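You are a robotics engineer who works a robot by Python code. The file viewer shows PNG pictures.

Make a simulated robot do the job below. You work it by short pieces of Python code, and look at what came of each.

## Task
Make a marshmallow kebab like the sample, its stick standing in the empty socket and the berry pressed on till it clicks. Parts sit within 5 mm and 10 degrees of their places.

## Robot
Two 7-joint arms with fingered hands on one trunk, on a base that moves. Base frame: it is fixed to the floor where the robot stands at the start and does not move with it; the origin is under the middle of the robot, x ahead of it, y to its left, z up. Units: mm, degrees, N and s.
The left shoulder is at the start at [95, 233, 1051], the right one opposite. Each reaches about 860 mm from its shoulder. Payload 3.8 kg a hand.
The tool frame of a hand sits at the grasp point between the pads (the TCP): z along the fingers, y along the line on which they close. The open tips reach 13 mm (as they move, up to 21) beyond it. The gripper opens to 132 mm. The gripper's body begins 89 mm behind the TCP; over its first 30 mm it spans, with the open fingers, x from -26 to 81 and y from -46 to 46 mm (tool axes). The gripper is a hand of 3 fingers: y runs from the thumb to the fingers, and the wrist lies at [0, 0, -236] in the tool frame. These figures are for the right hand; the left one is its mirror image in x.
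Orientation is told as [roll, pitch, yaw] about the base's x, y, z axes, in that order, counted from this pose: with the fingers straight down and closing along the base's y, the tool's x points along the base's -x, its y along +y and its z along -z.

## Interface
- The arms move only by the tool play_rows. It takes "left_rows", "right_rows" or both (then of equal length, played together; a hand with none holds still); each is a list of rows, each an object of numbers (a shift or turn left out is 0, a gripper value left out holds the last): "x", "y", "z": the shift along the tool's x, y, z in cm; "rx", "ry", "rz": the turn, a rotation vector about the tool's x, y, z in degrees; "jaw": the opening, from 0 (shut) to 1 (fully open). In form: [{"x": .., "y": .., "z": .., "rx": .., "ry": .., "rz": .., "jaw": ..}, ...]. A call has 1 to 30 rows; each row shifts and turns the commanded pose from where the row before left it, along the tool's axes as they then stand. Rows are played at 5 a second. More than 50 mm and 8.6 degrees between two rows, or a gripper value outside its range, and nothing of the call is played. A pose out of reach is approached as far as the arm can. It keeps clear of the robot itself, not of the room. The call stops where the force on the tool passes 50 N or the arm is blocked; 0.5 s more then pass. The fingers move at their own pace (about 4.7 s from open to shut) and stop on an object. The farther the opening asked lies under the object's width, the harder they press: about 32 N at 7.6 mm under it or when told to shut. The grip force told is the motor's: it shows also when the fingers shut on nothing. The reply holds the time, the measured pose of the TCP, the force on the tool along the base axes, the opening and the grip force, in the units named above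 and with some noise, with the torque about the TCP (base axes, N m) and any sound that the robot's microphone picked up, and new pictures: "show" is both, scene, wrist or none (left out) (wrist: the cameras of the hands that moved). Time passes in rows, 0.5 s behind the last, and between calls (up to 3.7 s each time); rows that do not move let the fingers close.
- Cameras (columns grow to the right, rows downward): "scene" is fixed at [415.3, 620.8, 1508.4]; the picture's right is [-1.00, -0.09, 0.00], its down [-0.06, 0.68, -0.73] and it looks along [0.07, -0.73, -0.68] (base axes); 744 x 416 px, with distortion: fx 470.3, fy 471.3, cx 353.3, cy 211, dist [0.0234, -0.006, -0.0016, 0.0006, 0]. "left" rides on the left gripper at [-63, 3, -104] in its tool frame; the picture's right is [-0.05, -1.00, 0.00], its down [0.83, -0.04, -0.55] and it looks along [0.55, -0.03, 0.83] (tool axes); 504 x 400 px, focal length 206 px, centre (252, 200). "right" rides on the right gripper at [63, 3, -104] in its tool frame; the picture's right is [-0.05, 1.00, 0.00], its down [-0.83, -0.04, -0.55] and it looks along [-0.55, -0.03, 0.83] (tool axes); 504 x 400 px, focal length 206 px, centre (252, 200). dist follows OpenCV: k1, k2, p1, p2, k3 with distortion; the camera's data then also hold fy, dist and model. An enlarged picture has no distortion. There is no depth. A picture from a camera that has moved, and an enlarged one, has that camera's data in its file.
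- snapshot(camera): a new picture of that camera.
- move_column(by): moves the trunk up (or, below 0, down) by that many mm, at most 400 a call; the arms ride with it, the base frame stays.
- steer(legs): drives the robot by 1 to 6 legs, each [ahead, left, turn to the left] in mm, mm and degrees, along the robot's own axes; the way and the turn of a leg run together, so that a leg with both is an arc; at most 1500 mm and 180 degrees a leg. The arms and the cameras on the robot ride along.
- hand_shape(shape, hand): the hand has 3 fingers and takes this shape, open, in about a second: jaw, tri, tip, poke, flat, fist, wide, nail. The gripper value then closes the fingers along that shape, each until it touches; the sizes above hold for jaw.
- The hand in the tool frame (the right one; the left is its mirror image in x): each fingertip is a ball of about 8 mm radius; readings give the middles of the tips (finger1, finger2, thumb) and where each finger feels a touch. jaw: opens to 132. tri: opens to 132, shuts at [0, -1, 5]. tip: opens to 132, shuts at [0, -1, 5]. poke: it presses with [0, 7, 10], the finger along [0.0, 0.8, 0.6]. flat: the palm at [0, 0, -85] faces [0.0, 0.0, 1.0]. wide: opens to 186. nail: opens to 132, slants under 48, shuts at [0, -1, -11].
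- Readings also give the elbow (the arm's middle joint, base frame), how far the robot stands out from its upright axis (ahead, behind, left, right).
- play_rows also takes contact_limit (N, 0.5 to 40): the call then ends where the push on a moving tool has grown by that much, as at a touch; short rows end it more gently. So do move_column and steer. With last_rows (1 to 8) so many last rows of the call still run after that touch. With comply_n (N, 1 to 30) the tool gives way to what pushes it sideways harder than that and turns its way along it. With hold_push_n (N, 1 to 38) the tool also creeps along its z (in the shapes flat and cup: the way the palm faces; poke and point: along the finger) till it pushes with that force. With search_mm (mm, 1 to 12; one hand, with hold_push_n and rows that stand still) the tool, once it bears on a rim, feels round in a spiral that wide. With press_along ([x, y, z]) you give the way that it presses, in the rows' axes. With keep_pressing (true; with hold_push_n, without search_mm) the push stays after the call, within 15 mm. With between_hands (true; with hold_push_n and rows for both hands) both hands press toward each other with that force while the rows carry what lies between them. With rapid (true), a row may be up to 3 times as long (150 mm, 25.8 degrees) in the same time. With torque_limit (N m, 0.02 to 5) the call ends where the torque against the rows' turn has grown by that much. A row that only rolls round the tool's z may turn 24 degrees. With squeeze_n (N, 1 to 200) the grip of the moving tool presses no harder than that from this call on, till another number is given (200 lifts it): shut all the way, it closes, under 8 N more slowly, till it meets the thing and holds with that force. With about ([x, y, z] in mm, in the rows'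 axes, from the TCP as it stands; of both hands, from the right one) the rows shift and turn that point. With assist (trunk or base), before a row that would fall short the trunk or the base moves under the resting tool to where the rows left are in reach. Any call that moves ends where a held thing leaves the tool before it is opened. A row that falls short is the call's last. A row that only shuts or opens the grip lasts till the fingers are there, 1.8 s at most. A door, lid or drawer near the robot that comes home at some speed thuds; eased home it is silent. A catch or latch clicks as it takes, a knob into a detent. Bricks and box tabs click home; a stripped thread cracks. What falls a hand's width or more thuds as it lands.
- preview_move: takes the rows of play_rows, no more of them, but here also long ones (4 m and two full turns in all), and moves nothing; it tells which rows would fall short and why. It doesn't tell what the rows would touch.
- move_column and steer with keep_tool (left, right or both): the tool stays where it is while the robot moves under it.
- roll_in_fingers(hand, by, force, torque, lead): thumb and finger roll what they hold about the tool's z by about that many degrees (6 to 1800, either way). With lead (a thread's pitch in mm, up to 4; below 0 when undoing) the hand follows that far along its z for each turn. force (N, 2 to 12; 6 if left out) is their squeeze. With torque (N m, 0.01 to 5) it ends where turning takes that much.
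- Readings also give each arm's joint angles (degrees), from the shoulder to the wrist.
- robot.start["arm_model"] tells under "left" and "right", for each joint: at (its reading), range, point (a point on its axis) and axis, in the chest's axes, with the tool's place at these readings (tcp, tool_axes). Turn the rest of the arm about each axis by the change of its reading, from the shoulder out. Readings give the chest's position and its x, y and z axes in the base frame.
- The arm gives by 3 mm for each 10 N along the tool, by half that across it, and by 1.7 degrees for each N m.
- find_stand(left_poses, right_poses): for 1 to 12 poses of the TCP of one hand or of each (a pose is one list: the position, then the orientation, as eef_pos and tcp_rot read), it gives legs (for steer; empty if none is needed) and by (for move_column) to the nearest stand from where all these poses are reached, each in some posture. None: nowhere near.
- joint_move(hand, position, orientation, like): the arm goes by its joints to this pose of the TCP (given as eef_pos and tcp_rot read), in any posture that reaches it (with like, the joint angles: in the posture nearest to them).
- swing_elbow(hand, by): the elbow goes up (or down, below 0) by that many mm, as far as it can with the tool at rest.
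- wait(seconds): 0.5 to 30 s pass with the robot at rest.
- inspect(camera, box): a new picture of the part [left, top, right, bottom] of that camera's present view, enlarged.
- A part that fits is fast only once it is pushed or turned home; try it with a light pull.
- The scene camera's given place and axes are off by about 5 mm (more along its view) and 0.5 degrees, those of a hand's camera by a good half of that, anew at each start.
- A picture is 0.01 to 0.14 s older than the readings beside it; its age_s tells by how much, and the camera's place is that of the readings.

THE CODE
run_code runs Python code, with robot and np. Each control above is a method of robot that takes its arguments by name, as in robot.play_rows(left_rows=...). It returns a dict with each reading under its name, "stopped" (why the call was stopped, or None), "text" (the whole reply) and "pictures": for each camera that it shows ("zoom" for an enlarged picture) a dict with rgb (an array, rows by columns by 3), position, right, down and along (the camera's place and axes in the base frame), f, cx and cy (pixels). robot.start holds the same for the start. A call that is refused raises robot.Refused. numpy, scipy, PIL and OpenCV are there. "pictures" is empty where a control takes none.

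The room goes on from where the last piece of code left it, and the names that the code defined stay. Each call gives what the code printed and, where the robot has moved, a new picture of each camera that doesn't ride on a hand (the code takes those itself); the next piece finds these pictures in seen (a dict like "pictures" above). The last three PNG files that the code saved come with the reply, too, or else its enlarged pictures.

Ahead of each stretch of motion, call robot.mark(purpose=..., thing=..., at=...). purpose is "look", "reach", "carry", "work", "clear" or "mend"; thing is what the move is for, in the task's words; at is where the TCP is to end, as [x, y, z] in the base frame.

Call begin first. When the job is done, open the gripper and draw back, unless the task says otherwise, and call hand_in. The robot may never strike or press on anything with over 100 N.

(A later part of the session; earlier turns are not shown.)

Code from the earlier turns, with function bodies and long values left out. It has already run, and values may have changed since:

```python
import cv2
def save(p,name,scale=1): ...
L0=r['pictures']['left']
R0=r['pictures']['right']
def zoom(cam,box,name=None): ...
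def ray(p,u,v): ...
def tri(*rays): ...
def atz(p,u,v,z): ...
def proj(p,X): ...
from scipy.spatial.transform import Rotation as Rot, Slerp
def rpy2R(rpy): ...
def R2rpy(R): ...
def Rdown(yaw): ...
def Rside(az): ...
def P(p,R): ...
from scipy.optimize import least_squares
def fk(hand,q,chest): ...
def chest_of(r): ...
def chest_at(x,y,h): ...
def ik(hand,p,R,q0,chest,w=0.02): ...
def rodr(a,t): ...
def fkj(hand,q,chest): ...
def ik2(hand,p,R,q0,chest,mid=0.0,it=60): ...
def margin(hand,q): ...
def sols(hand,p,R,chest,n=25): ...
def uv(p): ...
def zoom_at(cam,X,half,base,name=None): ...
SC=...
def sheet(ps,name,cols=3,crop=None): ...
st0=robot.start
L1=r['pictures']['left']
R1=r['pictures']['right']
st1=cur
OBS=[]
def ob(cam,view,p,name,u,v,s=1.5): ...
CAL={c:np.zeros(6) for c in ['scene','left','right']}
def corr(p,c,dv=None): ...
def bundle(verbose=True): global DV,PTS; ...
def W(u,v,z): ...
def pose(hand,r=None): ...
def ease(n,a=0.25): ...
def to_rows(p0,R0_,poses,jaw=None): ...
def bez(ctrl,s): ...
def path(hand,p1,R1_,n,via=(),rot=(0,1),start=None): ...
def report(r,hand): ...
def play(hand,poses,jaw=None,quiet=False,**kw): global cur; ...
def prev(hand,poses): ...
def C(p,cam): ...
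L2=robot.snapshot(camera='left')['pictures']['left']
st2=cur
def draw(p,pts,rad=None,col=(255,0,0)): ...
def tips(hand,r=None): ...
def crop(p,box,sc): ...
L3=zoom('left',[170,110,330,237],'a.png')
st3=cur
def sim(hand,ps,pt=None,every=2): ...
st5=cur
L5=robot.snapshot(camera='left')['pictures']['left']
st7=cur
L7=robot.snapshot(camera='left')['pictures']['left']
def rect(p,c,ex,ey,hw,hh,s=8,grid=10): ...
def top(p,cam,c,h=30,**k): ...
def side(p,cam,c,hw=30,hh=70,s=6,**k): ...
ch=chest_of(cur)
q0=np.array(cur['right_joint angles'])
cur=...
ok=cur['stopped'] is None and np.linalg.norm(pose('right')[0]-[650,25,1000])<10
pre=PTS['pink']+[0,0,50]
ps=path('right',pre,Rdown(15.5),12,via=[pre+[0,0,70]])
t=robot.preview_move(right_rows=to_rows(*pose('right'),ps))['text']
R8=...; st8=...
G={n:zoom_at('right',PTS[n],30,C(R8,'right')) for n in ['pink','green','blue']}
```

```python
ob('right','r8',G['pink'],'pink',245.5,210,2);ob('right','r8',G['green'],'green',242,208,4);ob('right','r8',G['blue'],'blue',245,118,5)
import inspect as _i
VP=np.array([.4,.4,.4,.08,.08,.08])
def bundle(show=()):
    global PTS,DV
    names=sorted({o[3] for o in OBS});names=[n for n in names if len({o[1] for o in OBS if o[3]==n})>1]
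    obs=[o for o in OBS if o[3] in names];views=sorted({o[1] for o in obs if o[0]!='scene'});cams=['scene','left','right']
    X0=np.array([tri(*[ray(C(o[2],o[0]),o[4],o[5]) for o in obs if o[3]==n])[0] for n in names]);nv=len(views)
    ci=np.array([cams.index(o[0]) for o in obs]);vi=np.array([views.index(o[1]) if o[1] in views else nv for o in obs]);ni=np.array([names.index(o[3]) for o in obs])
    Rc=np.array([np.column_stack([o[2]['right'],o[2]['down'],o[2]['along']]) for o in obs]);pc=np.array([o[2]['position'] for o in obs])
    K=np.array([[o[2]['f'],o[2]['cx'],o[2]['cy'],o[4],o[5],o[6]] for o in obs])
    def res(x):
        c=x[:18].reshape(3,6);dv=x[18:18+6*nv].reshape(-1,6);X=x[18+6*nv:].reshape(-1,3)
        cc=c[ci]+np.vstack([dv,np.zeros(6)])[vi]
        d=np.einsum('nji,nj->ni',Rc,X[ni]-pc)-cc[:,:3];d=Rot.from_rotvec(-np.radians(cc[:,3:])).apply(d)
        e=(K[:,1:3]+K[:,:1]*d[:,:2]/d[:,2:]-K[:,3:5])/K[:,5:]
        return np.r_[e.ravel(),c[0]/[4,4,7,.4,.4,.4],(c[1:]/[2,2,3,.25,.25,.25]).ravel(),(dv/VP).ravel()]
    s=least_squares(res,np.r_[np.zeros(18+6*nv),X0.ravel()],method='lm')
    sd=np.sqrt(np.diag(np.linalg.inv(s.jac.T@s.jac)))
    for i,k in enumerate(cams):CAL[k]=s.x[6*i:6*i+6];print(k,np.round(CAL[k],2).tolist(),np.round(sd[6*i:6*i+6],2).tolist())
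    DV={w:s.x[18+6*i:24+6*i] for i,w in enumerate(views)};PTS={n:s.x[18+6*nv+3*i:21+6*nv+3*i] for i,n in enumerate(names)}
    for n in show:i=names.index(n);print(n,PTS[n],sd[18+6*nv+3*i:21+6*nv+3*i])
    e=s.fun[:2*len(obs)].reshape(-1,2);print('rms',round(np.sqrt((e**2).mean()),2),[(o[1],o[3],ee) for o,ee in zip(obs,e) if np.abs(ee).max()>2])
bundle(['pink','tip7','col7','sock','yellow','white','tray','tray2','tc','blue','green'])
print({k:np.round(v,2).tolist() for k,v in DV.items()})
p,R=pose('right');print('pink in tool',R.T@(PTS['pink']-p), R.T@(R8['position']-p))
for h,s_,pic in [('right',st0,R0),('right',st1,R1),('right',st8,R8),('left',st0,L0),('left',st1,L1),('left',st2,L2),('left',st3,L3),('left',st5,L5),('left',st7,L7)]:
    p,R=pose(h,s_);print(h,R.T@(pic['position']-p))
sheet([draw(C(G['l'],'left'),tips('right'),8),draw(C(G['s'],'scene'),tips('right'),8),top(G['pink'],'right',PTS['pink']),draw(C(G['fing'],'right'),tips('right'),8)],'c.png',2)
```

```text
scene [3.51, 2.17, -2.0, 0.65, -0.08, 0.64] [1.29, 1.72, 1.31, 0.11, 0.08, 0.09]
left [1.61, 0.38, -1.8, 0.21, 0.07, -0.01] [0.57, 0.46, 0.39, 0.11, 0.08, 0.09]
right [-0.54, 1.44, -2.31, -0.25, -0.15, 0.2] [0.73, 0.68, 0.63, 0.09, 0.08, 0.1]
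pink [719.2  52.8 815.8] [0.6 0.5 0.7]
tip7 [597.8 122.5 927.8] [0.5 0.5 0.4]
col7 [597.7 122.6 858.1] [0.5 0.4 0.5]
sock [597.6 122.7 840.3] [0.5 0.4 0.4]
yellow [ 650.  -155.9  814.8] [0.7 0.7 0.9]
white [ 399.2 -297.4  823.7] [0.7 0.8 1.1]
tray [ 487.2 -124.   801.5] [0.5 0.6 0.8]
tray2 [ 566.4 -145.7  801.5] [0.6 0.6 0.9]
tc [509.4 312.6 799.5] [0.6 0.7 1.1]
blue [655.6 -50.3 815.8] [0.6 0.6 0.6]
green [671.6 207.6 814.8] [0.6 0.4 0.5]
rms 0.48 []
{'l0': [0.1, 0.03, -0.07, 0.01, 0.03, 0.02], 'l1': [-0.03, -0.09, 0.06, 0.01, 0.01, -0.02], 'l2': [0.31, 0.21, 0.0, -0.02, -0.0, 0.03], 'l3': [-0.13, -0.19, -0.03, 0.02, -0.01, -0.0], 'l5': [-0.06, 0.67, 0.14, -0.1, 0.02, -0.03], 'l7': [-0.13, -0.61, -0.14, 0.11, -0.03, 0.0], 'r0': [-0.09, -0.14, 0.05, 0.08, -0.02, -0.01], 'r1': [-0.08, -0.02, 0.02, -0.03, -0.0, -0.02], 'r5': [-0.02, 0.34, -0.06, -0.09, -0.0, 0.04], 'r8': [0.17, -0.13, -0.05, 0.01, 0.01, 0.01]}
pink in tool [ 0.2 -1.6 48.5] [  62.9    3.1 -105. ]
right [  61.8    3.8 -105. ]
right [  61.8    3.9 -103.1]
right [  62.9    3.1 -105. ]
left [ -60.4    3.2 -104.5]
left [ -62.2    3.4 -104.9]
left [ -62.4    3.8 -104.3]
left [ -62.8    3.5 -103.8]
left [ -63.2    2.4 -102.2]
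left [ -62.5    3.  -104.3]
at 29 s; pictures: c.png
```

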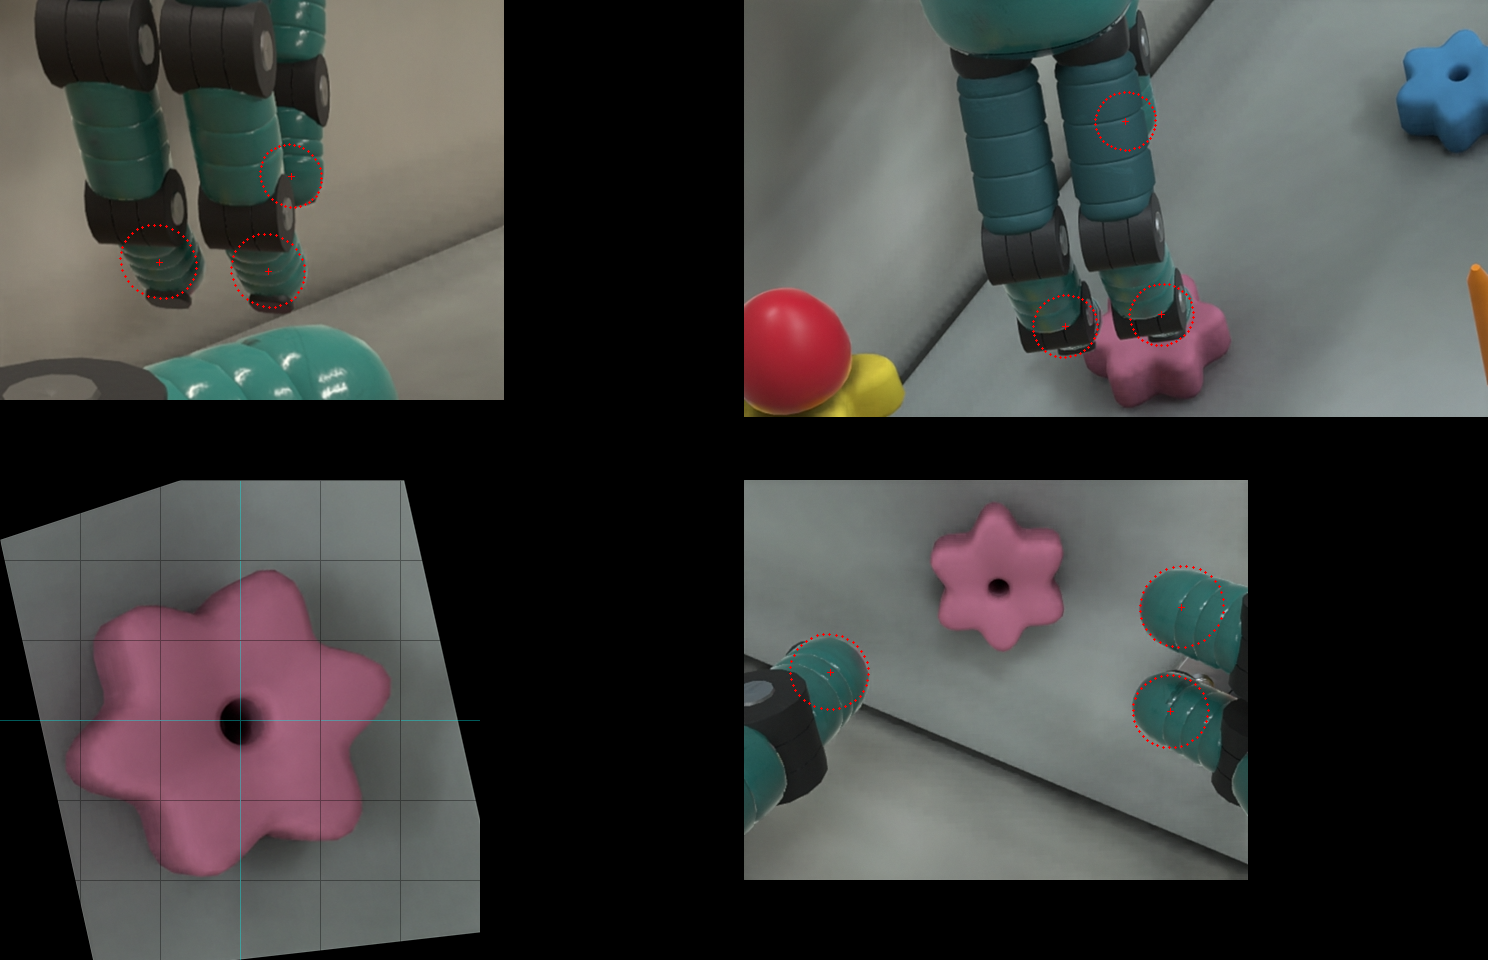

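```python
TC={}
for h,lst in dict(right=[(st0,R0),(st1,R1),(st8,R8)],left=[(st0,L0),(st1,L1),(st2,L2),(st3,L3),(st5,L5),(st7,L7)]).items():
    TC[h]=Rot.from_matrix([pose(h,s_)[1].T@np.column_stack([pic['right'],pic['down'],pic['along']]) for s_,pic in lst]).mean().as_matrix()
    print(np.round(TC[h],4).tolist())
Mx=np.diag([-1.,1,1]);m=Rot.from_matrix([TC['right'],Mx@TC['left']@Mx]).mean(weights=[3,6]).as_matrix();TC={'right':m,'left':Mx@m@Mx}
TO={'right':np.array([62.5,3.3,-104.]),'left':np.array([-62.5,3.3,-104.])}
def campose(hand,pic):
    R=Rot.from_matrix(np.column_stack([pic['right'],pic['down'],pic['along']])@TC[hand].T).as_matrix();return pic['position']-R@TO[hand],R
_pc={}
def pose_read(hand,r=None):
    r=r or cur;return np.array(r[hand+'_eef_pos'],float),rpy2R(r[hand+'_tcp_rot'])
def pose(hand,r=None):
    if r is not None:return pose_read(hand,r)
    k=(hand,cur['clock'])
    if k not in _pc:_pc[k]=campose(hand,robot.snapshot(camera=hand)['pictures'][hand])
    return _pc[k]
print(pose('right')[0],R2rpy(pose('right')[1]))
Rg=Rdown(15.5);g=PTS['pink']+Rg[:,1]*1.0+Rg[:,0]*0.2;g[2]=815.2
play('right',path('right',g,Rg,6,via=[g+[0,0,25]]))
print(g,pose('right')[0],R2rpy(pose('right')[1]))
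G9=zoom('right',[165,120,335,255]);save(G9,'a.png',2)
if cur['stopped'] is None and abs(cur['right_ft_force'][2])<3 and np.linalg.norm(pose('right')[0]-g)<1.5:
    cur=robot.play_rows(right_rows=[{'jaw':0}],squeeze_n=10);report(cur,'right')
    G10=zoom('right',[165,120,335,255]);save(G10,'b.png',2)
```

```text
[[-0.051, -0.8313, -0.5534], [0.9987, -0.0417, -0.0294], [0.0014, -0.5542, 0.8324]]
[[-0.052, 0.8303, 0.5549], [-0.9986, -0.043, -0.0292], [-0.0004, -0.5557, 0.8314]]
[718.4  54.3 865.3] [-0.3 -0.1 15.6]
stopped: None
clock: 30.9
right_eef_pos: [718.8, 54.0, 814.7]
right_tcp_rot: [0.1, -0.1, 15.6]
right_ft_force: [-0.5, -0.4, -0.3]
right_moment: [-0.01, 0.01, -0.03]
right_gripper_width: 56.2
right_grasp_force: 0.0
right_shape: jaw
right_fingertips: [[11.6, 35.3, 5.3], [-12.8, 35.3, 4.5], [0.7, -37.7, 5.2]]
right_joint angles: [123.5, 42.3, -92.4, 60.9, -75.1, 81.3, 118.0]
right_elbow: [484.7, -131.4, 1089.8]
right joints allow a turn about the tool's z of: [50.0, -290.0]
chest position: [122.2, 159.2, 1040.1]
[718.7  53.7 815.2] [719.6  54.4 815.5] [ 0.2 -0.  15.6]
stopped: None
clock: 33.8
right_eef_pos: [718.9, 53.8, 815.0]
right_tcp_rot: [0.1, -0.1, 15.5]
right_ft_force: [0.2, 0.1, -0.1]
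right_mean force: [-0.02, -0.03, -0.11]
right_moment: [-0.02, 0.01, 0.0]
right_gripper_width: 0.0
right_grasp_force: 9.8
right_shape: jaw
right_fingertips: [[12.2, 5.4, 4.7], [-11.3, 5.5, 5.1], [-0.4, -4.6, 3.4]]
right_joint angles: [123.6, 42.4, -92.4, 61.0, -75.1, 81.3, 118.0]
right_elbow: [484.7, -131.4, 1089.8]
right joints allow a turn about the tool's z of: [50.0, -290.0]
chest position: [122.2, 159.2, 1040.1]
at 34 s; pictures: scene, a.png, b.png
```

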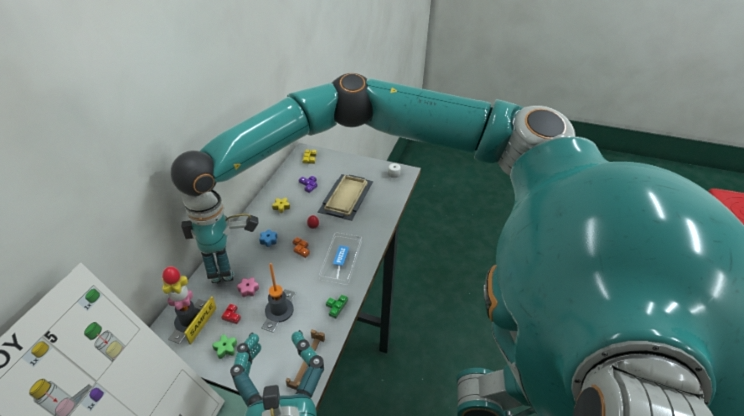

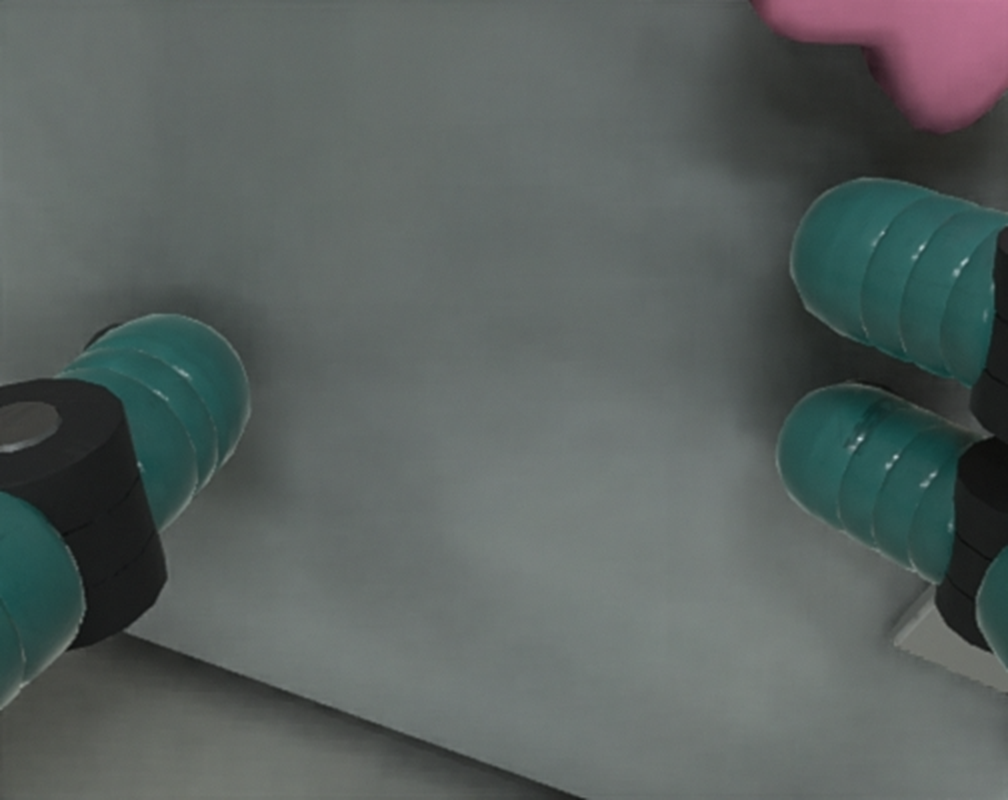

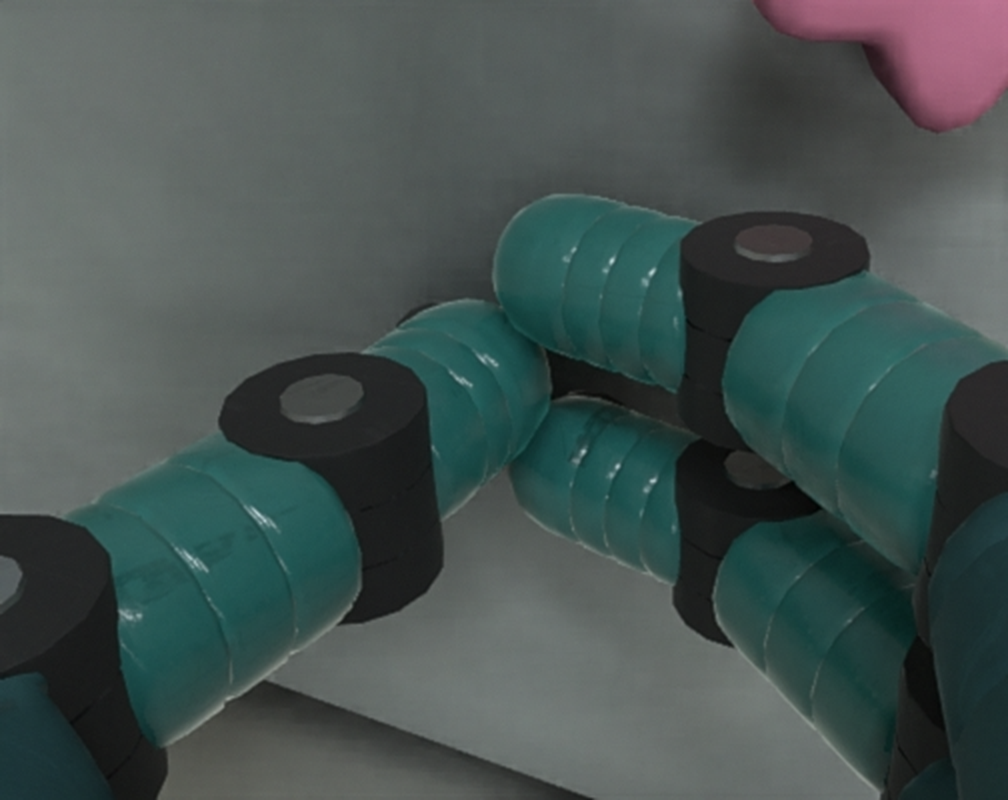

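```python
R11=robot.snapshot(camera='right')['pictures']['right'];save(R11,'a.png',2)
pk=atz(C(SC,'scene'),247,285,816);print(pk)
H=dict(s=zoom_at('scene',pk,20,C(SC,'scene')),r=zoom_at('right',pk,60,C(R11,'right')),all=zoom('scene',[140,130,420,416]),l=zoom('left',[150,90,380,272]))
sheet(list(H.values()),'b.png',2)
```

```text
[665.6  82.3 816. ]
at 34 s; pictures: a.png, b.png
```

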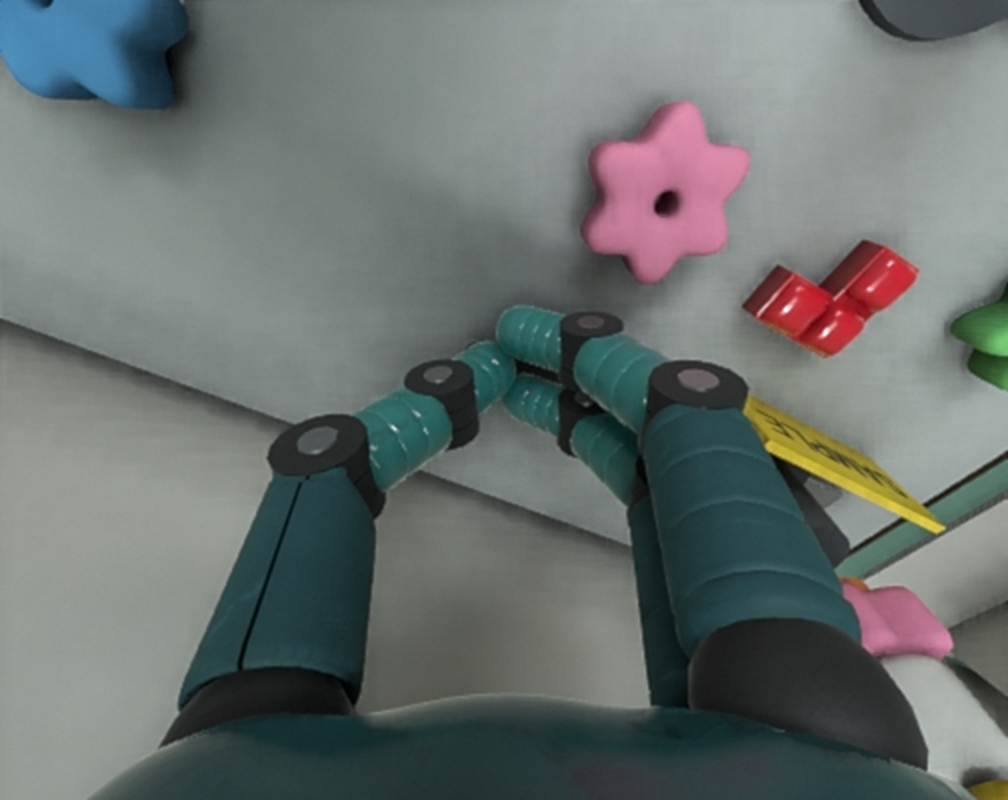

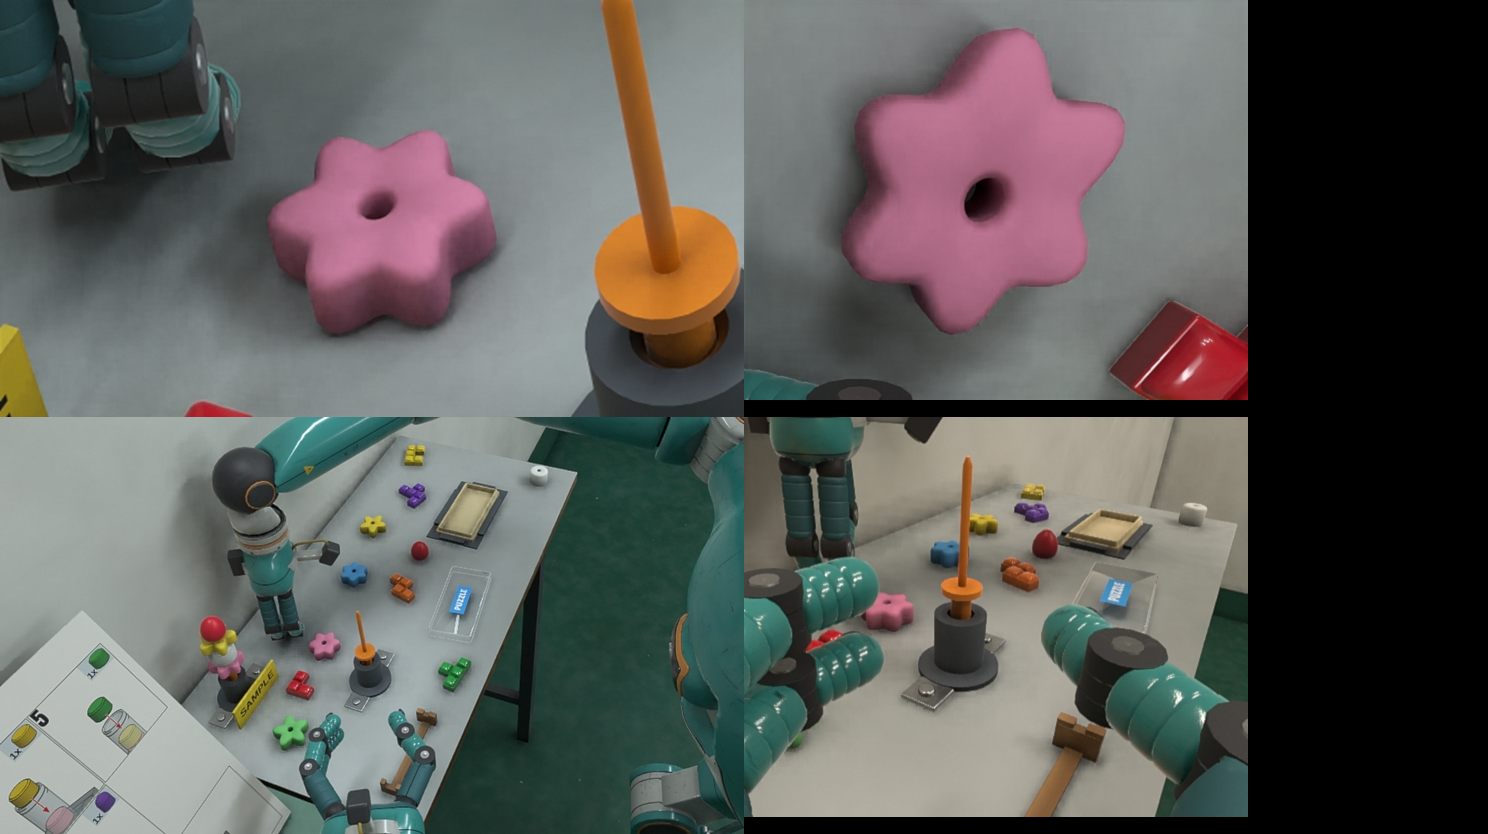

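```python
ob('scene','s',H['s'],'pink2',377,205);ob('right','r11',H['r'],'pink2',243,198,3)
bundle(['pink2','tip7'])
g=PTS['pink2']+Rg[:,1]*1.0+Rg[:,0]*0.2;g[2]=815.2
print('red piece in tool',Rg.T@(atz(C(H['r'],'right'),428,301,800)-g),Rg.T@(atz(C(H['r'],'right'),368,370,800)-g),'tip',Rg.T@(PTS['tip7']-g))
def pose(hand,r=None):
    if r is not None:return pose_read(hand,r)
    k=(hand,cur['clock'],2)
    if k not in _pc:
        a,Ra=campose(hand,robot.snapshot(camera=hand)['pictures'][hand]);b,Rb=pose_read(hand)
        _pc[k]=((a+b)/2,Rot.from_matrix([Ra,Rb]).mean().as_matrix())
    return _pc[k]
p0,R0_=pose('right')
fr=[0,.02,.12,.32,.56,.78,.92,.98,1,1,1,1,1,1];hz=[6,16,24,28,30,30,28,26,23,19,13,7,2,0]
ps=[(p0+(g-p0)*f+[0,0,h],Rg) for f,h in zip(fr,hz)]
robot.mark(purpose='mend',thing='pink marshmallow',at=g.tolist())
play('right',ps,jaw=54/132)
print(g,pose('right')[0],R2rpy(pose('right')[1]))
G9=zoom('right',[165,120,335,255]);save(G9,'a.png',2)
```

```text
scene [3.64, 2.24, -2.21, 0.65, -0.09, 0.65] [1.28, 1.72, 1.28, 0.11, 0.08, 0.08]
left [1.58, 0.4, -1.81, 0.21, 0.07, -0.01] [0.57, 0.46, 0.39, 0.11, 0.08, 0.09]
right [-0.59, 1.27, -2.43, -0.27, -0.15, 0.2] [0.73, 0.64, 0.61, 0.08, 0.08, 0.1]
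pink2 [665.2  81.  815.6] [0.6 0.6 0.9]
tip7 [597.8 122.5 927.8] [0.5 0.5 0.4]
rms 0.47 []
red piece in tool [-21.7  40.1  15.2] [-34.1  32.9  15.2] tip [  53.7   57.  -112.6]
stopped: None
clock: 36.9
right_eef_pos: [665.6, 82.5, 815.0]
right_tcp_rot: [0.1, 0.0, 15.6]
right_ft_force: [-0.1, 0.9, 0.0]
right_moment: [0.0, 0.0, 0.01]
right_gripper_width: 53.1
right_grasp_force: 0.0
right_shape: jaw
right_fingertips: [[11.9, 35.1, 4.8], [-12.4, 35.5, 4.2], [-0.4, -35.2, 5.5]]
right_joint angles: [125.6, 46.0, -93.8, 77.8, -75.7, 78.2, 130.9]
right_elbow: [479.9, -147.3, 1102.7]
right joints allow a turn about the tool's z of: [40.0, -300.0]
chest position: [121.7, 160.0, 1041.5]
[664.8  81.9 815.2] [664.8  82.7 814.8] [ 0.1 -0.  15.6]
at 37 s; pictures: scene, a.png
```

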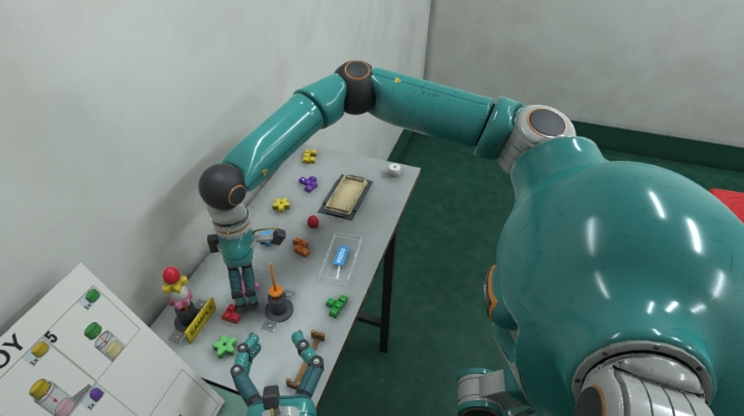

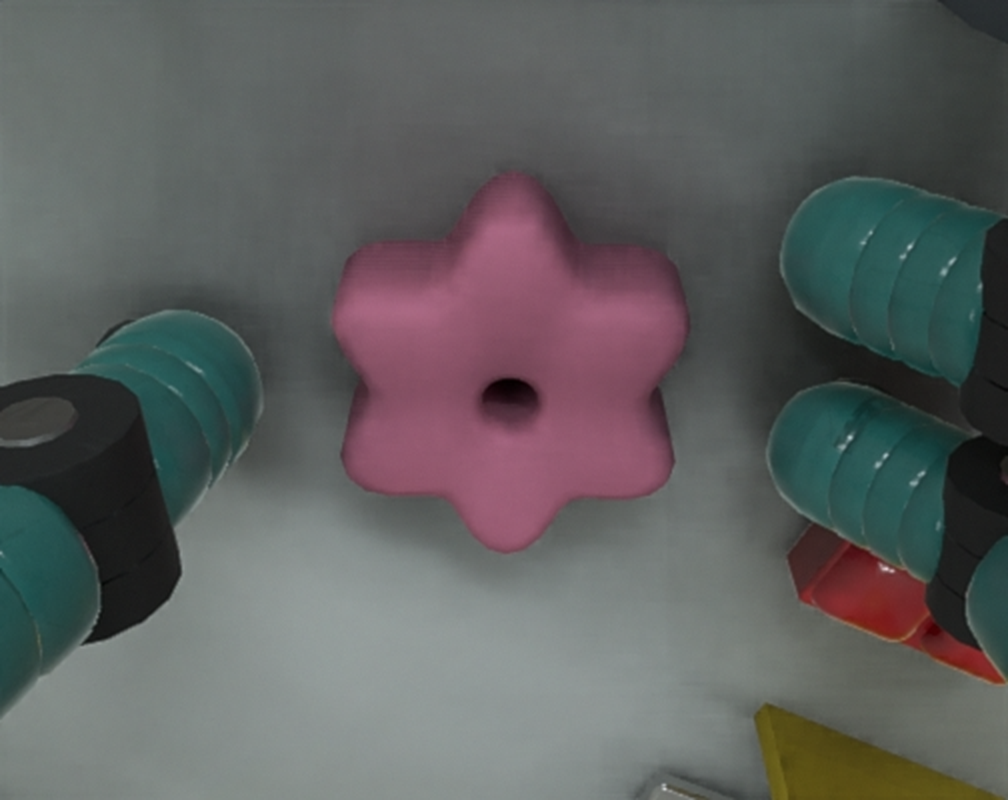

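```python
robot.mark(purpose='reach',thing='pink marshmallow',at=g.tolist())
cur=robot.play_rows(right_rows=[{'jaw':0}],squeeze_n=10);report(cur,'right')
G10=zoom('right',[165,120,335,255]);save(G10,'b.png',2);st10=cur
```

```text
stopped: None
clock: 38.5
right_eef_pos: [665.8, 82.5, 815.4]
right_tcp_rot: [0.1, -0.1, 15.5]
right_ft_force: [-0.5, 0.7, 0.4]
right_mean force: [0.06, -0.22, -0.05]
right_moment: [0.02, 0.0, 0.0]
right_gripper_width: 28.5
right_grasp_force: 10.3
right_shape: jaw
right_fingertips: [[11.7, 23.1, 4.9], [-12.4, 23.0, 5.2], [0.3, -21.3, 4.1]]
right_touch: [[7.8, 20.0, 5.4], [-12.2, 17.1, 4.3], [-0.9, -15.2, 4.2]]
right_joint angles: [125.6, 46.0, -93.8, 77.8, -75.7, 78.1, 130.9]
right_elbow: [479.9, -147.3, 1102.7]
right joints allow a turn about the tool's z of: [40.0, -300.0]
chest position: [121.7, 160.0, 1041.5]
at 39 s; pictures: scene, b.png
```

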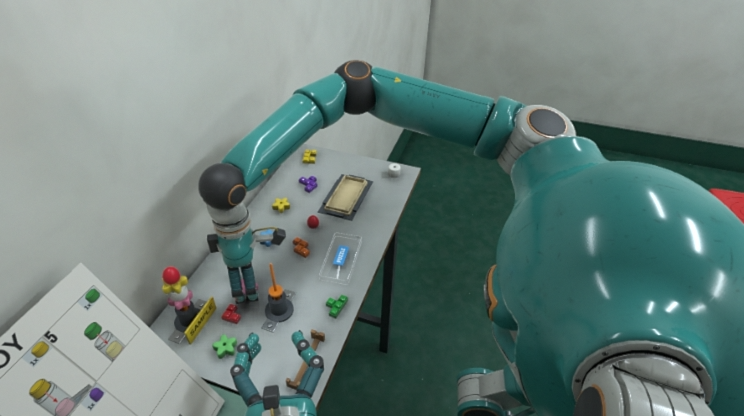

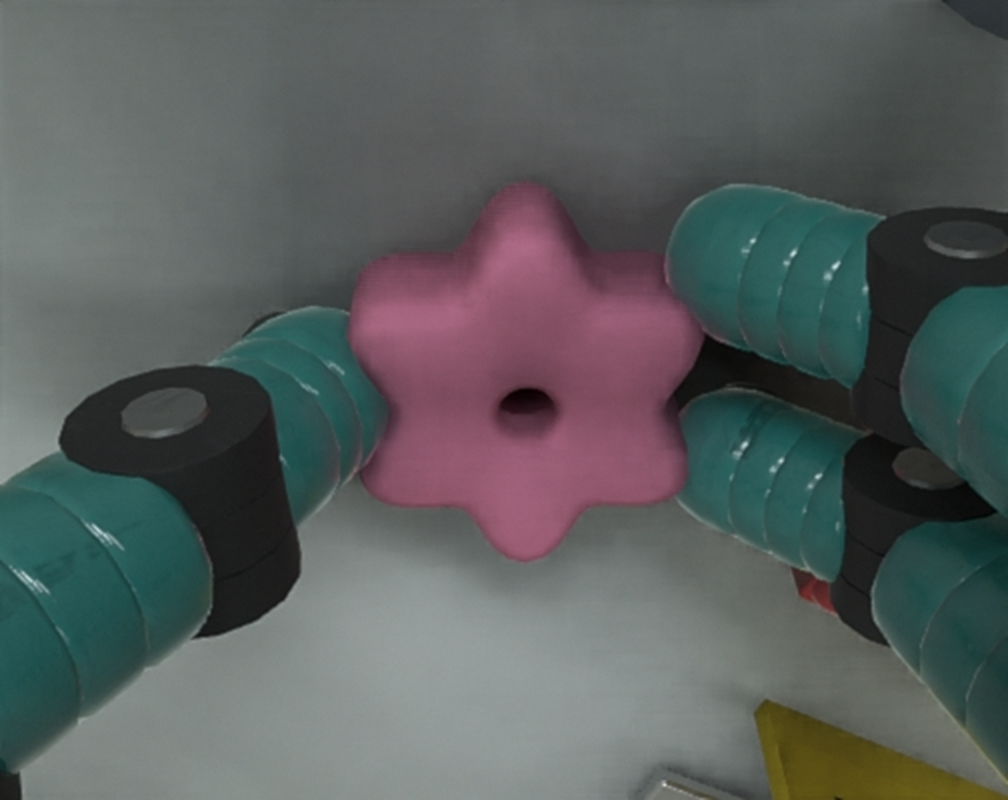

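```python
def in_tool(pic,X):
    p,R=campose('right',pic);return R.T@(X-p)
hole=in_tool(G10,atz(C(G10,'right'),263.5,206,815.7));print('hole in tool',hole)
TIP=PTS['tip7'].copy()
Rp=Rdown(32);tg=TIP+[0,0,12+16]-Rp@hole
p0=pose('right')[0]
ps=path('right',tg,Rp,12,via=[p0+[0,0,120],p0+[0,0,165],p0+[0,0,165]],rot=(0.55,1))
for p,R in ps:print(R.T@(TIP-p))
prev('right',ps)
clear=all((lambda t:t[2]>22 or t[0]>38)(R.T@(TIP-p)) for p,R in ps);print(clear)
def looks(c,hl=32,hs=22):
    Lp=robot.snapshot(camera='left')['pictures']['left']
    K=dict(r=zoom('right',[200,140,326,240]),l=zoom_at('left',c,hl,C(Lp,'left')),s=zoom_at('scene',c,hs,C(SC,'scene')))
    sheet([K['r'],K['l']],'a.png',2);save(K['s'],'b.png');return K
if clear:
    robot.mark(purpose='carry',thing='pink marshmallow',at=(PTS['col7']+[0,0,16]-Rp@hole).tolist())
    play('right',ps);print(tg,pose('right')[0],R2rpy(pose('right')[1]))
    K1=looks(TIP+[0,0,12])
```

```text
hole in tool [-1.1  0.2 -0.7]
[  53.8   56.6 -108.4]
[ 53.8  56.6 -96. ]
[ 53.9  56.6 -75.3]
[ 53.9  56.5 -50.4]
[ 53.8  56.3 -25.6]
[53.4 55.8 -0.7]
[49.5 55.8 23.9]
[36.2 47.5 41.6]
[19.  29.8 38.2]
[ 7.  13.8 32.3]
[ 0.8  3.7 28.6]
[-1.1  0.2 27.3]
every row is in reach
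right fingertips at the last pose, as now bent (base frame): [[574.0, 134.0, 950.0], [595.0, 147.0, 950.0], [608.0, 103.0, 951.0]]
True
stopped: None
clock: 41.3
right_eef_pos: [596.4, 122.1, 954.1]
right_tcp_rot: [-0.2, 0.4, 31.6]
right_ft_force: [0.2, -0.3, -0.3]
right_moment: [0.0, 0.02, 0.01]
right_gripper_width: 27.3
right_grasp_force: 10.0
right_shape: jaw
right_fingertips: [[11.7, 23.1, 4.9], [-12.4, 23.0, 5.2], [0.3, -21.3, 4.1]]
right_touch: [[7.5, 19.8, 4.9], [-12.0, 17.9, 4.8], [-1.4, -15.3, 4.1]]
right_joint angles: [139.3, 48.0, -87.3, 86.4, -66.8, 90.7, 125.7]
right_elbow: [458.0, -141.7, 1177.1]
right joints allow a turn about the tool's z of: [50.0, -300.0]
chest position: [122.1, 159.6, 1040.1]
[597.  121.8 955.1] [596.5 122.5 954.5] [-0.2  0.5 31.6]
at 41 s; pictures: scene, a.png, b.png
```

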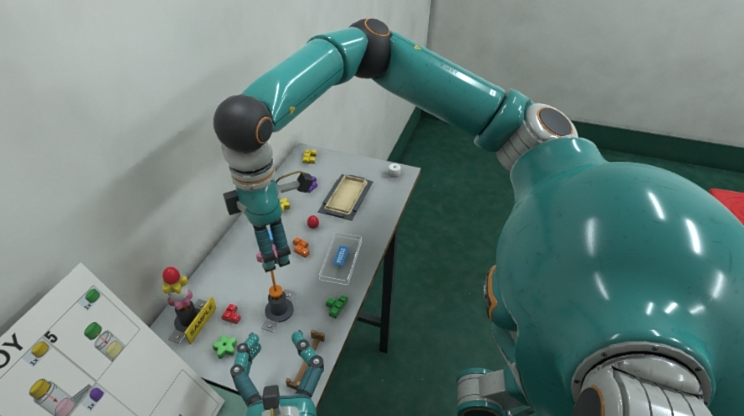

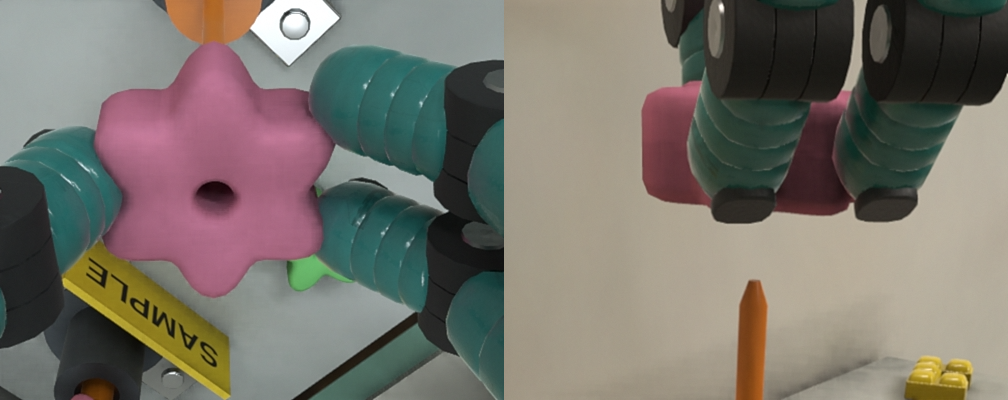

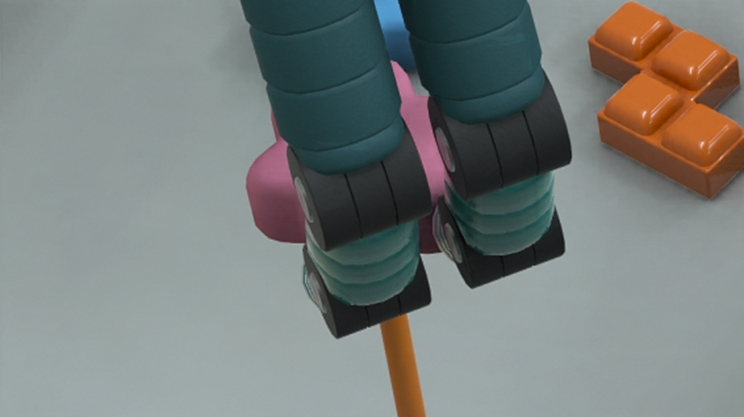

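```python
def hole_now(pic,u,v,ztool):
    p,R=campose('right',pic);o,d=ray(C(pic,'right'),u,v);o=R.T@(o-p);d=R.T@d;return o+d*(ztool-o[2])/d[2]
def dots(p,pts,col=(255,255,0)):
    q=dict(p);im=np.ascontiguousarray(np.asarray(p['rgb']).astype(np.uint8)).copy()
    for X in pts:
        u,v=proj(p,X);cv2.circle(im,(int(round((u-.5)*16)),int(round((v-.5)*16))),10,col,-1,cv2.LINE_AA,4)
    q['rgb']=im;return q
def ring(c,r,n=48,f=None): return [np.array(c)+(r if f is None else f(t))*np.array([np.cos(t),np.sin(t),0]) for t in np.linspace(0,2*np.pi,n,endpoint=False)]
hn=hole_now(K1['r'],214,199,hole[2]);print(hn)
p,R=pose('right');hc=p+R@hn;print('hole',hc,'tip',TIP)
fl=lambda t:16.3+3*np.cos(6*(t-np.radians(31.6)))
K1['r2']=zoom('right',[215,85,310,160])
mod=ring(hc-[0,0,3],0,120,fl)+ring(hc-[0,0,13],0,120,fl)+[TIP]
sheet([dots(C(K1['l'],'left'),mod),dots(C(K1['r'],'right'),mod),dots(C(K1['r2'],'right'),ring(PTS['col7'],12)+ring(PTS['sock'],16)+ring(PTS['col7'],2.5,12)+[PTS['scr+']]),dots(C(K1['s'],'scene'),mod)],'a.png',2)
```

```text
[-1.2 -0.1 -0.7]
hole [597.5 123.  955.2] tip [597.8 122.5 927.8]
at 41 s; pictures: a.png
```

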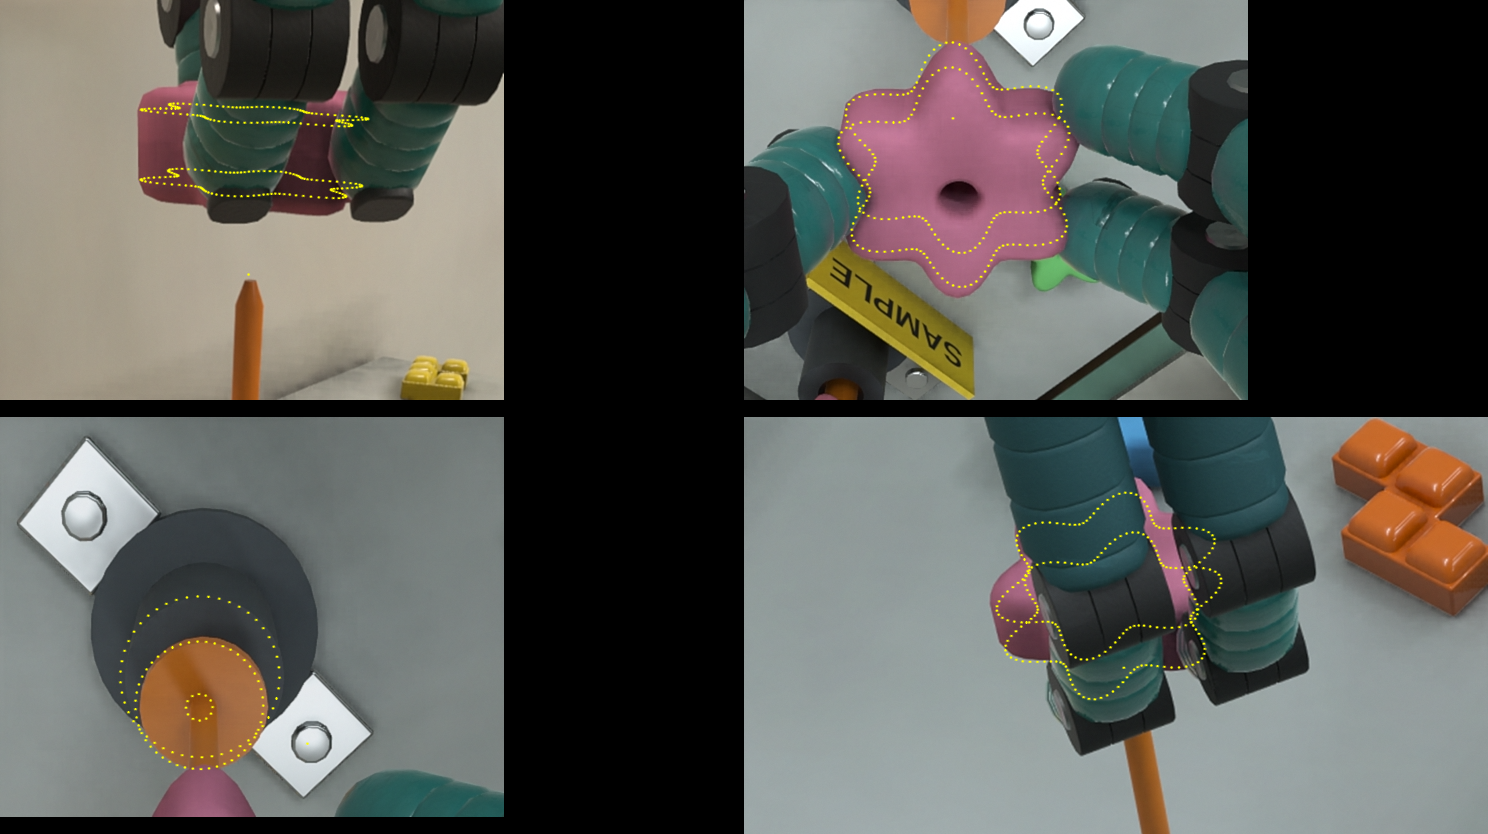

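```python
def descend(dzs,dxy=(0,0),R1_=None,**kw):
    p,R=pose('right');R1_=R if R1_ is None else R1_;sl=Slerp([0,1],Rot.from_matrix([R,R1_]));z=np.cumsum(dzs)
    ps=[(p+np.r_[np.array(dxy)*min(1,(i+1)/2),-z[i]],sl(min(1,(i+1)/2)).as_matrix()) for i in range(len(z))]
    return play('right',ps,**kw)
dz=[4,4,3,2.5,2.5,3]+[5]*11+[3.5,2,1];print(sum(dz))
descend(dz,(0,0),Rdown(31.8),contact_limit=4)
p,R=pose('right');print('flower bottom',p+R@hn-[0,0,16],R2rpy(R))
K2=looks(PTS['col7']+[0,0,12])
```

```text
80.5
stopped: None
clock: 45.7
right_eef_pos: [596.8, 121.7, 874.5]
right_tcp_rot: [0.0, -0.2, 32.1]
right_ft_force: [-0.6, -0.3, -0.3]
right_moment: [-0.02, -0.02, -0.02]
right_gripper_width: 27.4
right_grasp_force: 10.1
right_shape: jaw
right_fingertips: [[11.7, 23.1, 4.9], [-12.4, 23.0, 5.2], [0.3, -21.3, 4.1]]
right_touch: [[7.8, 17.5, 4.8], [-12.3, 17.4, 4.8], [-1.2, -14.5, 4.1]]
right_joint angles: [132.2, 47.9, -89.9, 92.0, -73.2, 82.2, 128.2]
right_elbow: [469.7, -147.7, 1142.2]
right joints allow a turn about the tool's z of: [70.0, -300.0]
chest position: [122.1, 159.6, 1040.1]
flower bottom [598.  122.4 858.9] [ 0.  -0.2 32.1]
at 46 s; pictures: scene, a.png, b.png
```

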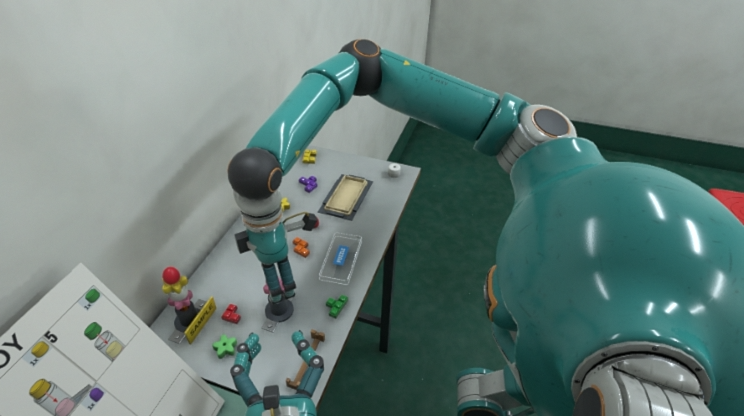

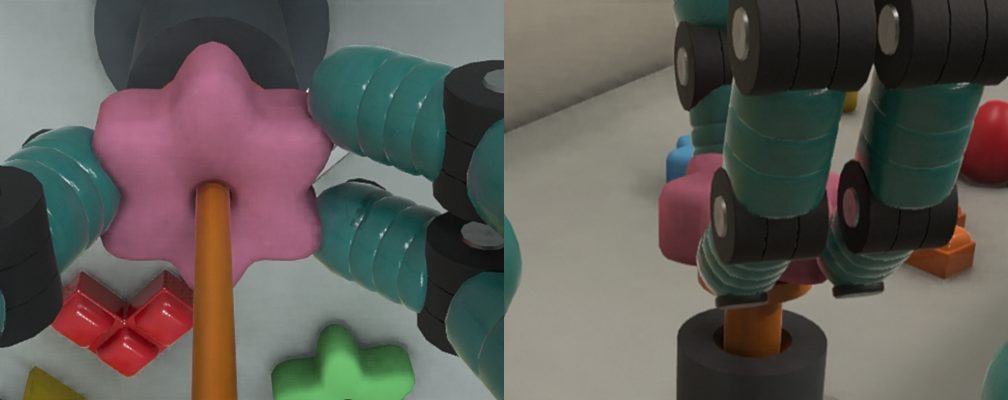

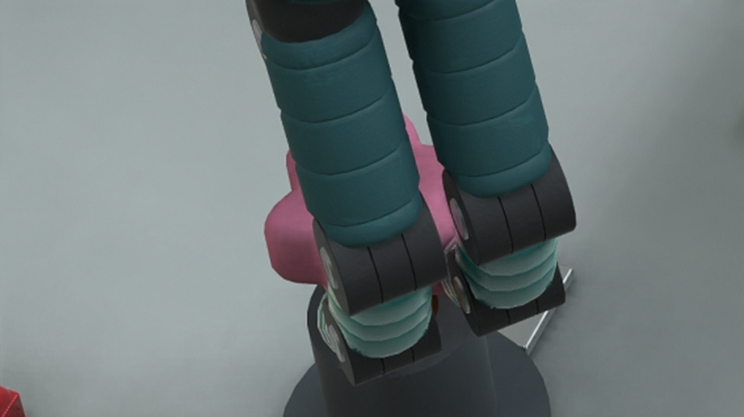

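```python
p0,R0_=pose('right')
up=p0+[0,0,78]
pre=PTS['white']+[0,0,40]
for yaw in [32,10]:
    ps=path('right',pre,Rdown(yaw),16,via=[up+[-20,-30,30],pre+[0,0,110]],start=(up,R0_))
    allp=[(p0+[0,0,40],R0_),(up,R0_)]+ps+[(pre-[0,0,47],Rdown(yaw))]
    prev('right',allp);sim('right',allp,every=3)
```

```text
every row is in reach
right fingertips at the last pose, as now bent (base frame): [[376.0, -284.0, 811.0], [396.0, -272.0, 811.0], [409.0, -315.0, 812.0]]
2 [138.8  49.3 -86.6  88.3 -67.3  90.2 125.9] 0.0 elbow [ 480.   -24.9 1177.6] tcp [543.9 267.9 954.8] 
5 [139.2  63.  -85.7 102.1 -65.9  91.1 126.5] 0.0 elbow [ 468.1 -100.8 1183.7] tcp [528.4 192.3 966.2] 
8 [138.1  85.5 -85.  118.4 -65.1  93.1 120.6] 0.0 elbow [ 416.5 -215.3 1171. ] tcp [506.1  69.1 963.9] 
11 [135.4 108.6 -85.9 126.8 -67.1  95.7 105.6] 0.0 elbow [ 325.1 -302.9 1141.8] tcp [484.9 -53.1 947. ] 
14 [130.4 127.9 -91.8 127.7 -74.1  93.   85.3] 0.0 elbow [ 227.5 -341.  1115.6] tcp [ 466.2 -162.3  903.3] 
17 [127.4 131.  -97.8 128.2 -78.8  86.4  80.8] 0.0 elbow [ 209.9 -343.6 1112.8] tcp [ 462.5 -184.   863.6] 
18 [ 124.2  129.6 -104.9  129.1  -84.    77.4   81.6] 0.0 elbow [ 216.5 -342.6 1114.7] tcp [ 462.5 -184.   816.6] 
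every row is in reach
right fingertips at the last pose, as now bent (base frame): [[383.0, -277.0, 811.0], [406.0, -273.0, 811.0], [402.0, -318.0, 812.0]]
2 [138.8  49.3 -86.6  88.3 -67.3  90.2 126.1] 0.0 elbow [ 480.   -24.9 1177.6] tcp [543.9 267.9 954.8] 
5 [139.6  63.  -86.1 102.1 -65.8  90.9 130.1] 0.0 elbow [ 467.5 -100.7 1184.8] tcp [528.4 192.3 966.2] 
8 [139.1  85.5 -86.2 118.4 -65.   92.7 129.6] 0.0 elbow [ 415.6 -215.2 1172.9] tcp [506.1  69.1 963.9] 
11 [136.9 108.6 -87.5 126.8 -67.2  95.7 120.3] 0.0 elbow [ 325.  -302.9 1142.1] tcp [484.9 -53.1 947. ] 
14 [132.  127.9 -93.  127.7 -74.4  93.5 105.3] 0.0 elbow [ 228.  -341.4 1113.3] tcp [ 466.2 -162.3  903.3] 
17 [128.8 131.1 -98.9 128.2 -79.1  87.  103. ] 0.0 elbow [ 210.1 -344.1 1110.2] tcp [ 462.5 -184.   863.6] 
18 [ 125.7  129.7 -106.   129.1  -84.3   78.   103.6] 0.0 elbow [ 216.2 -343.2 1112.1] tcp [ 462.5 -184.   816.6]
at 46 s; pictures: scene
```

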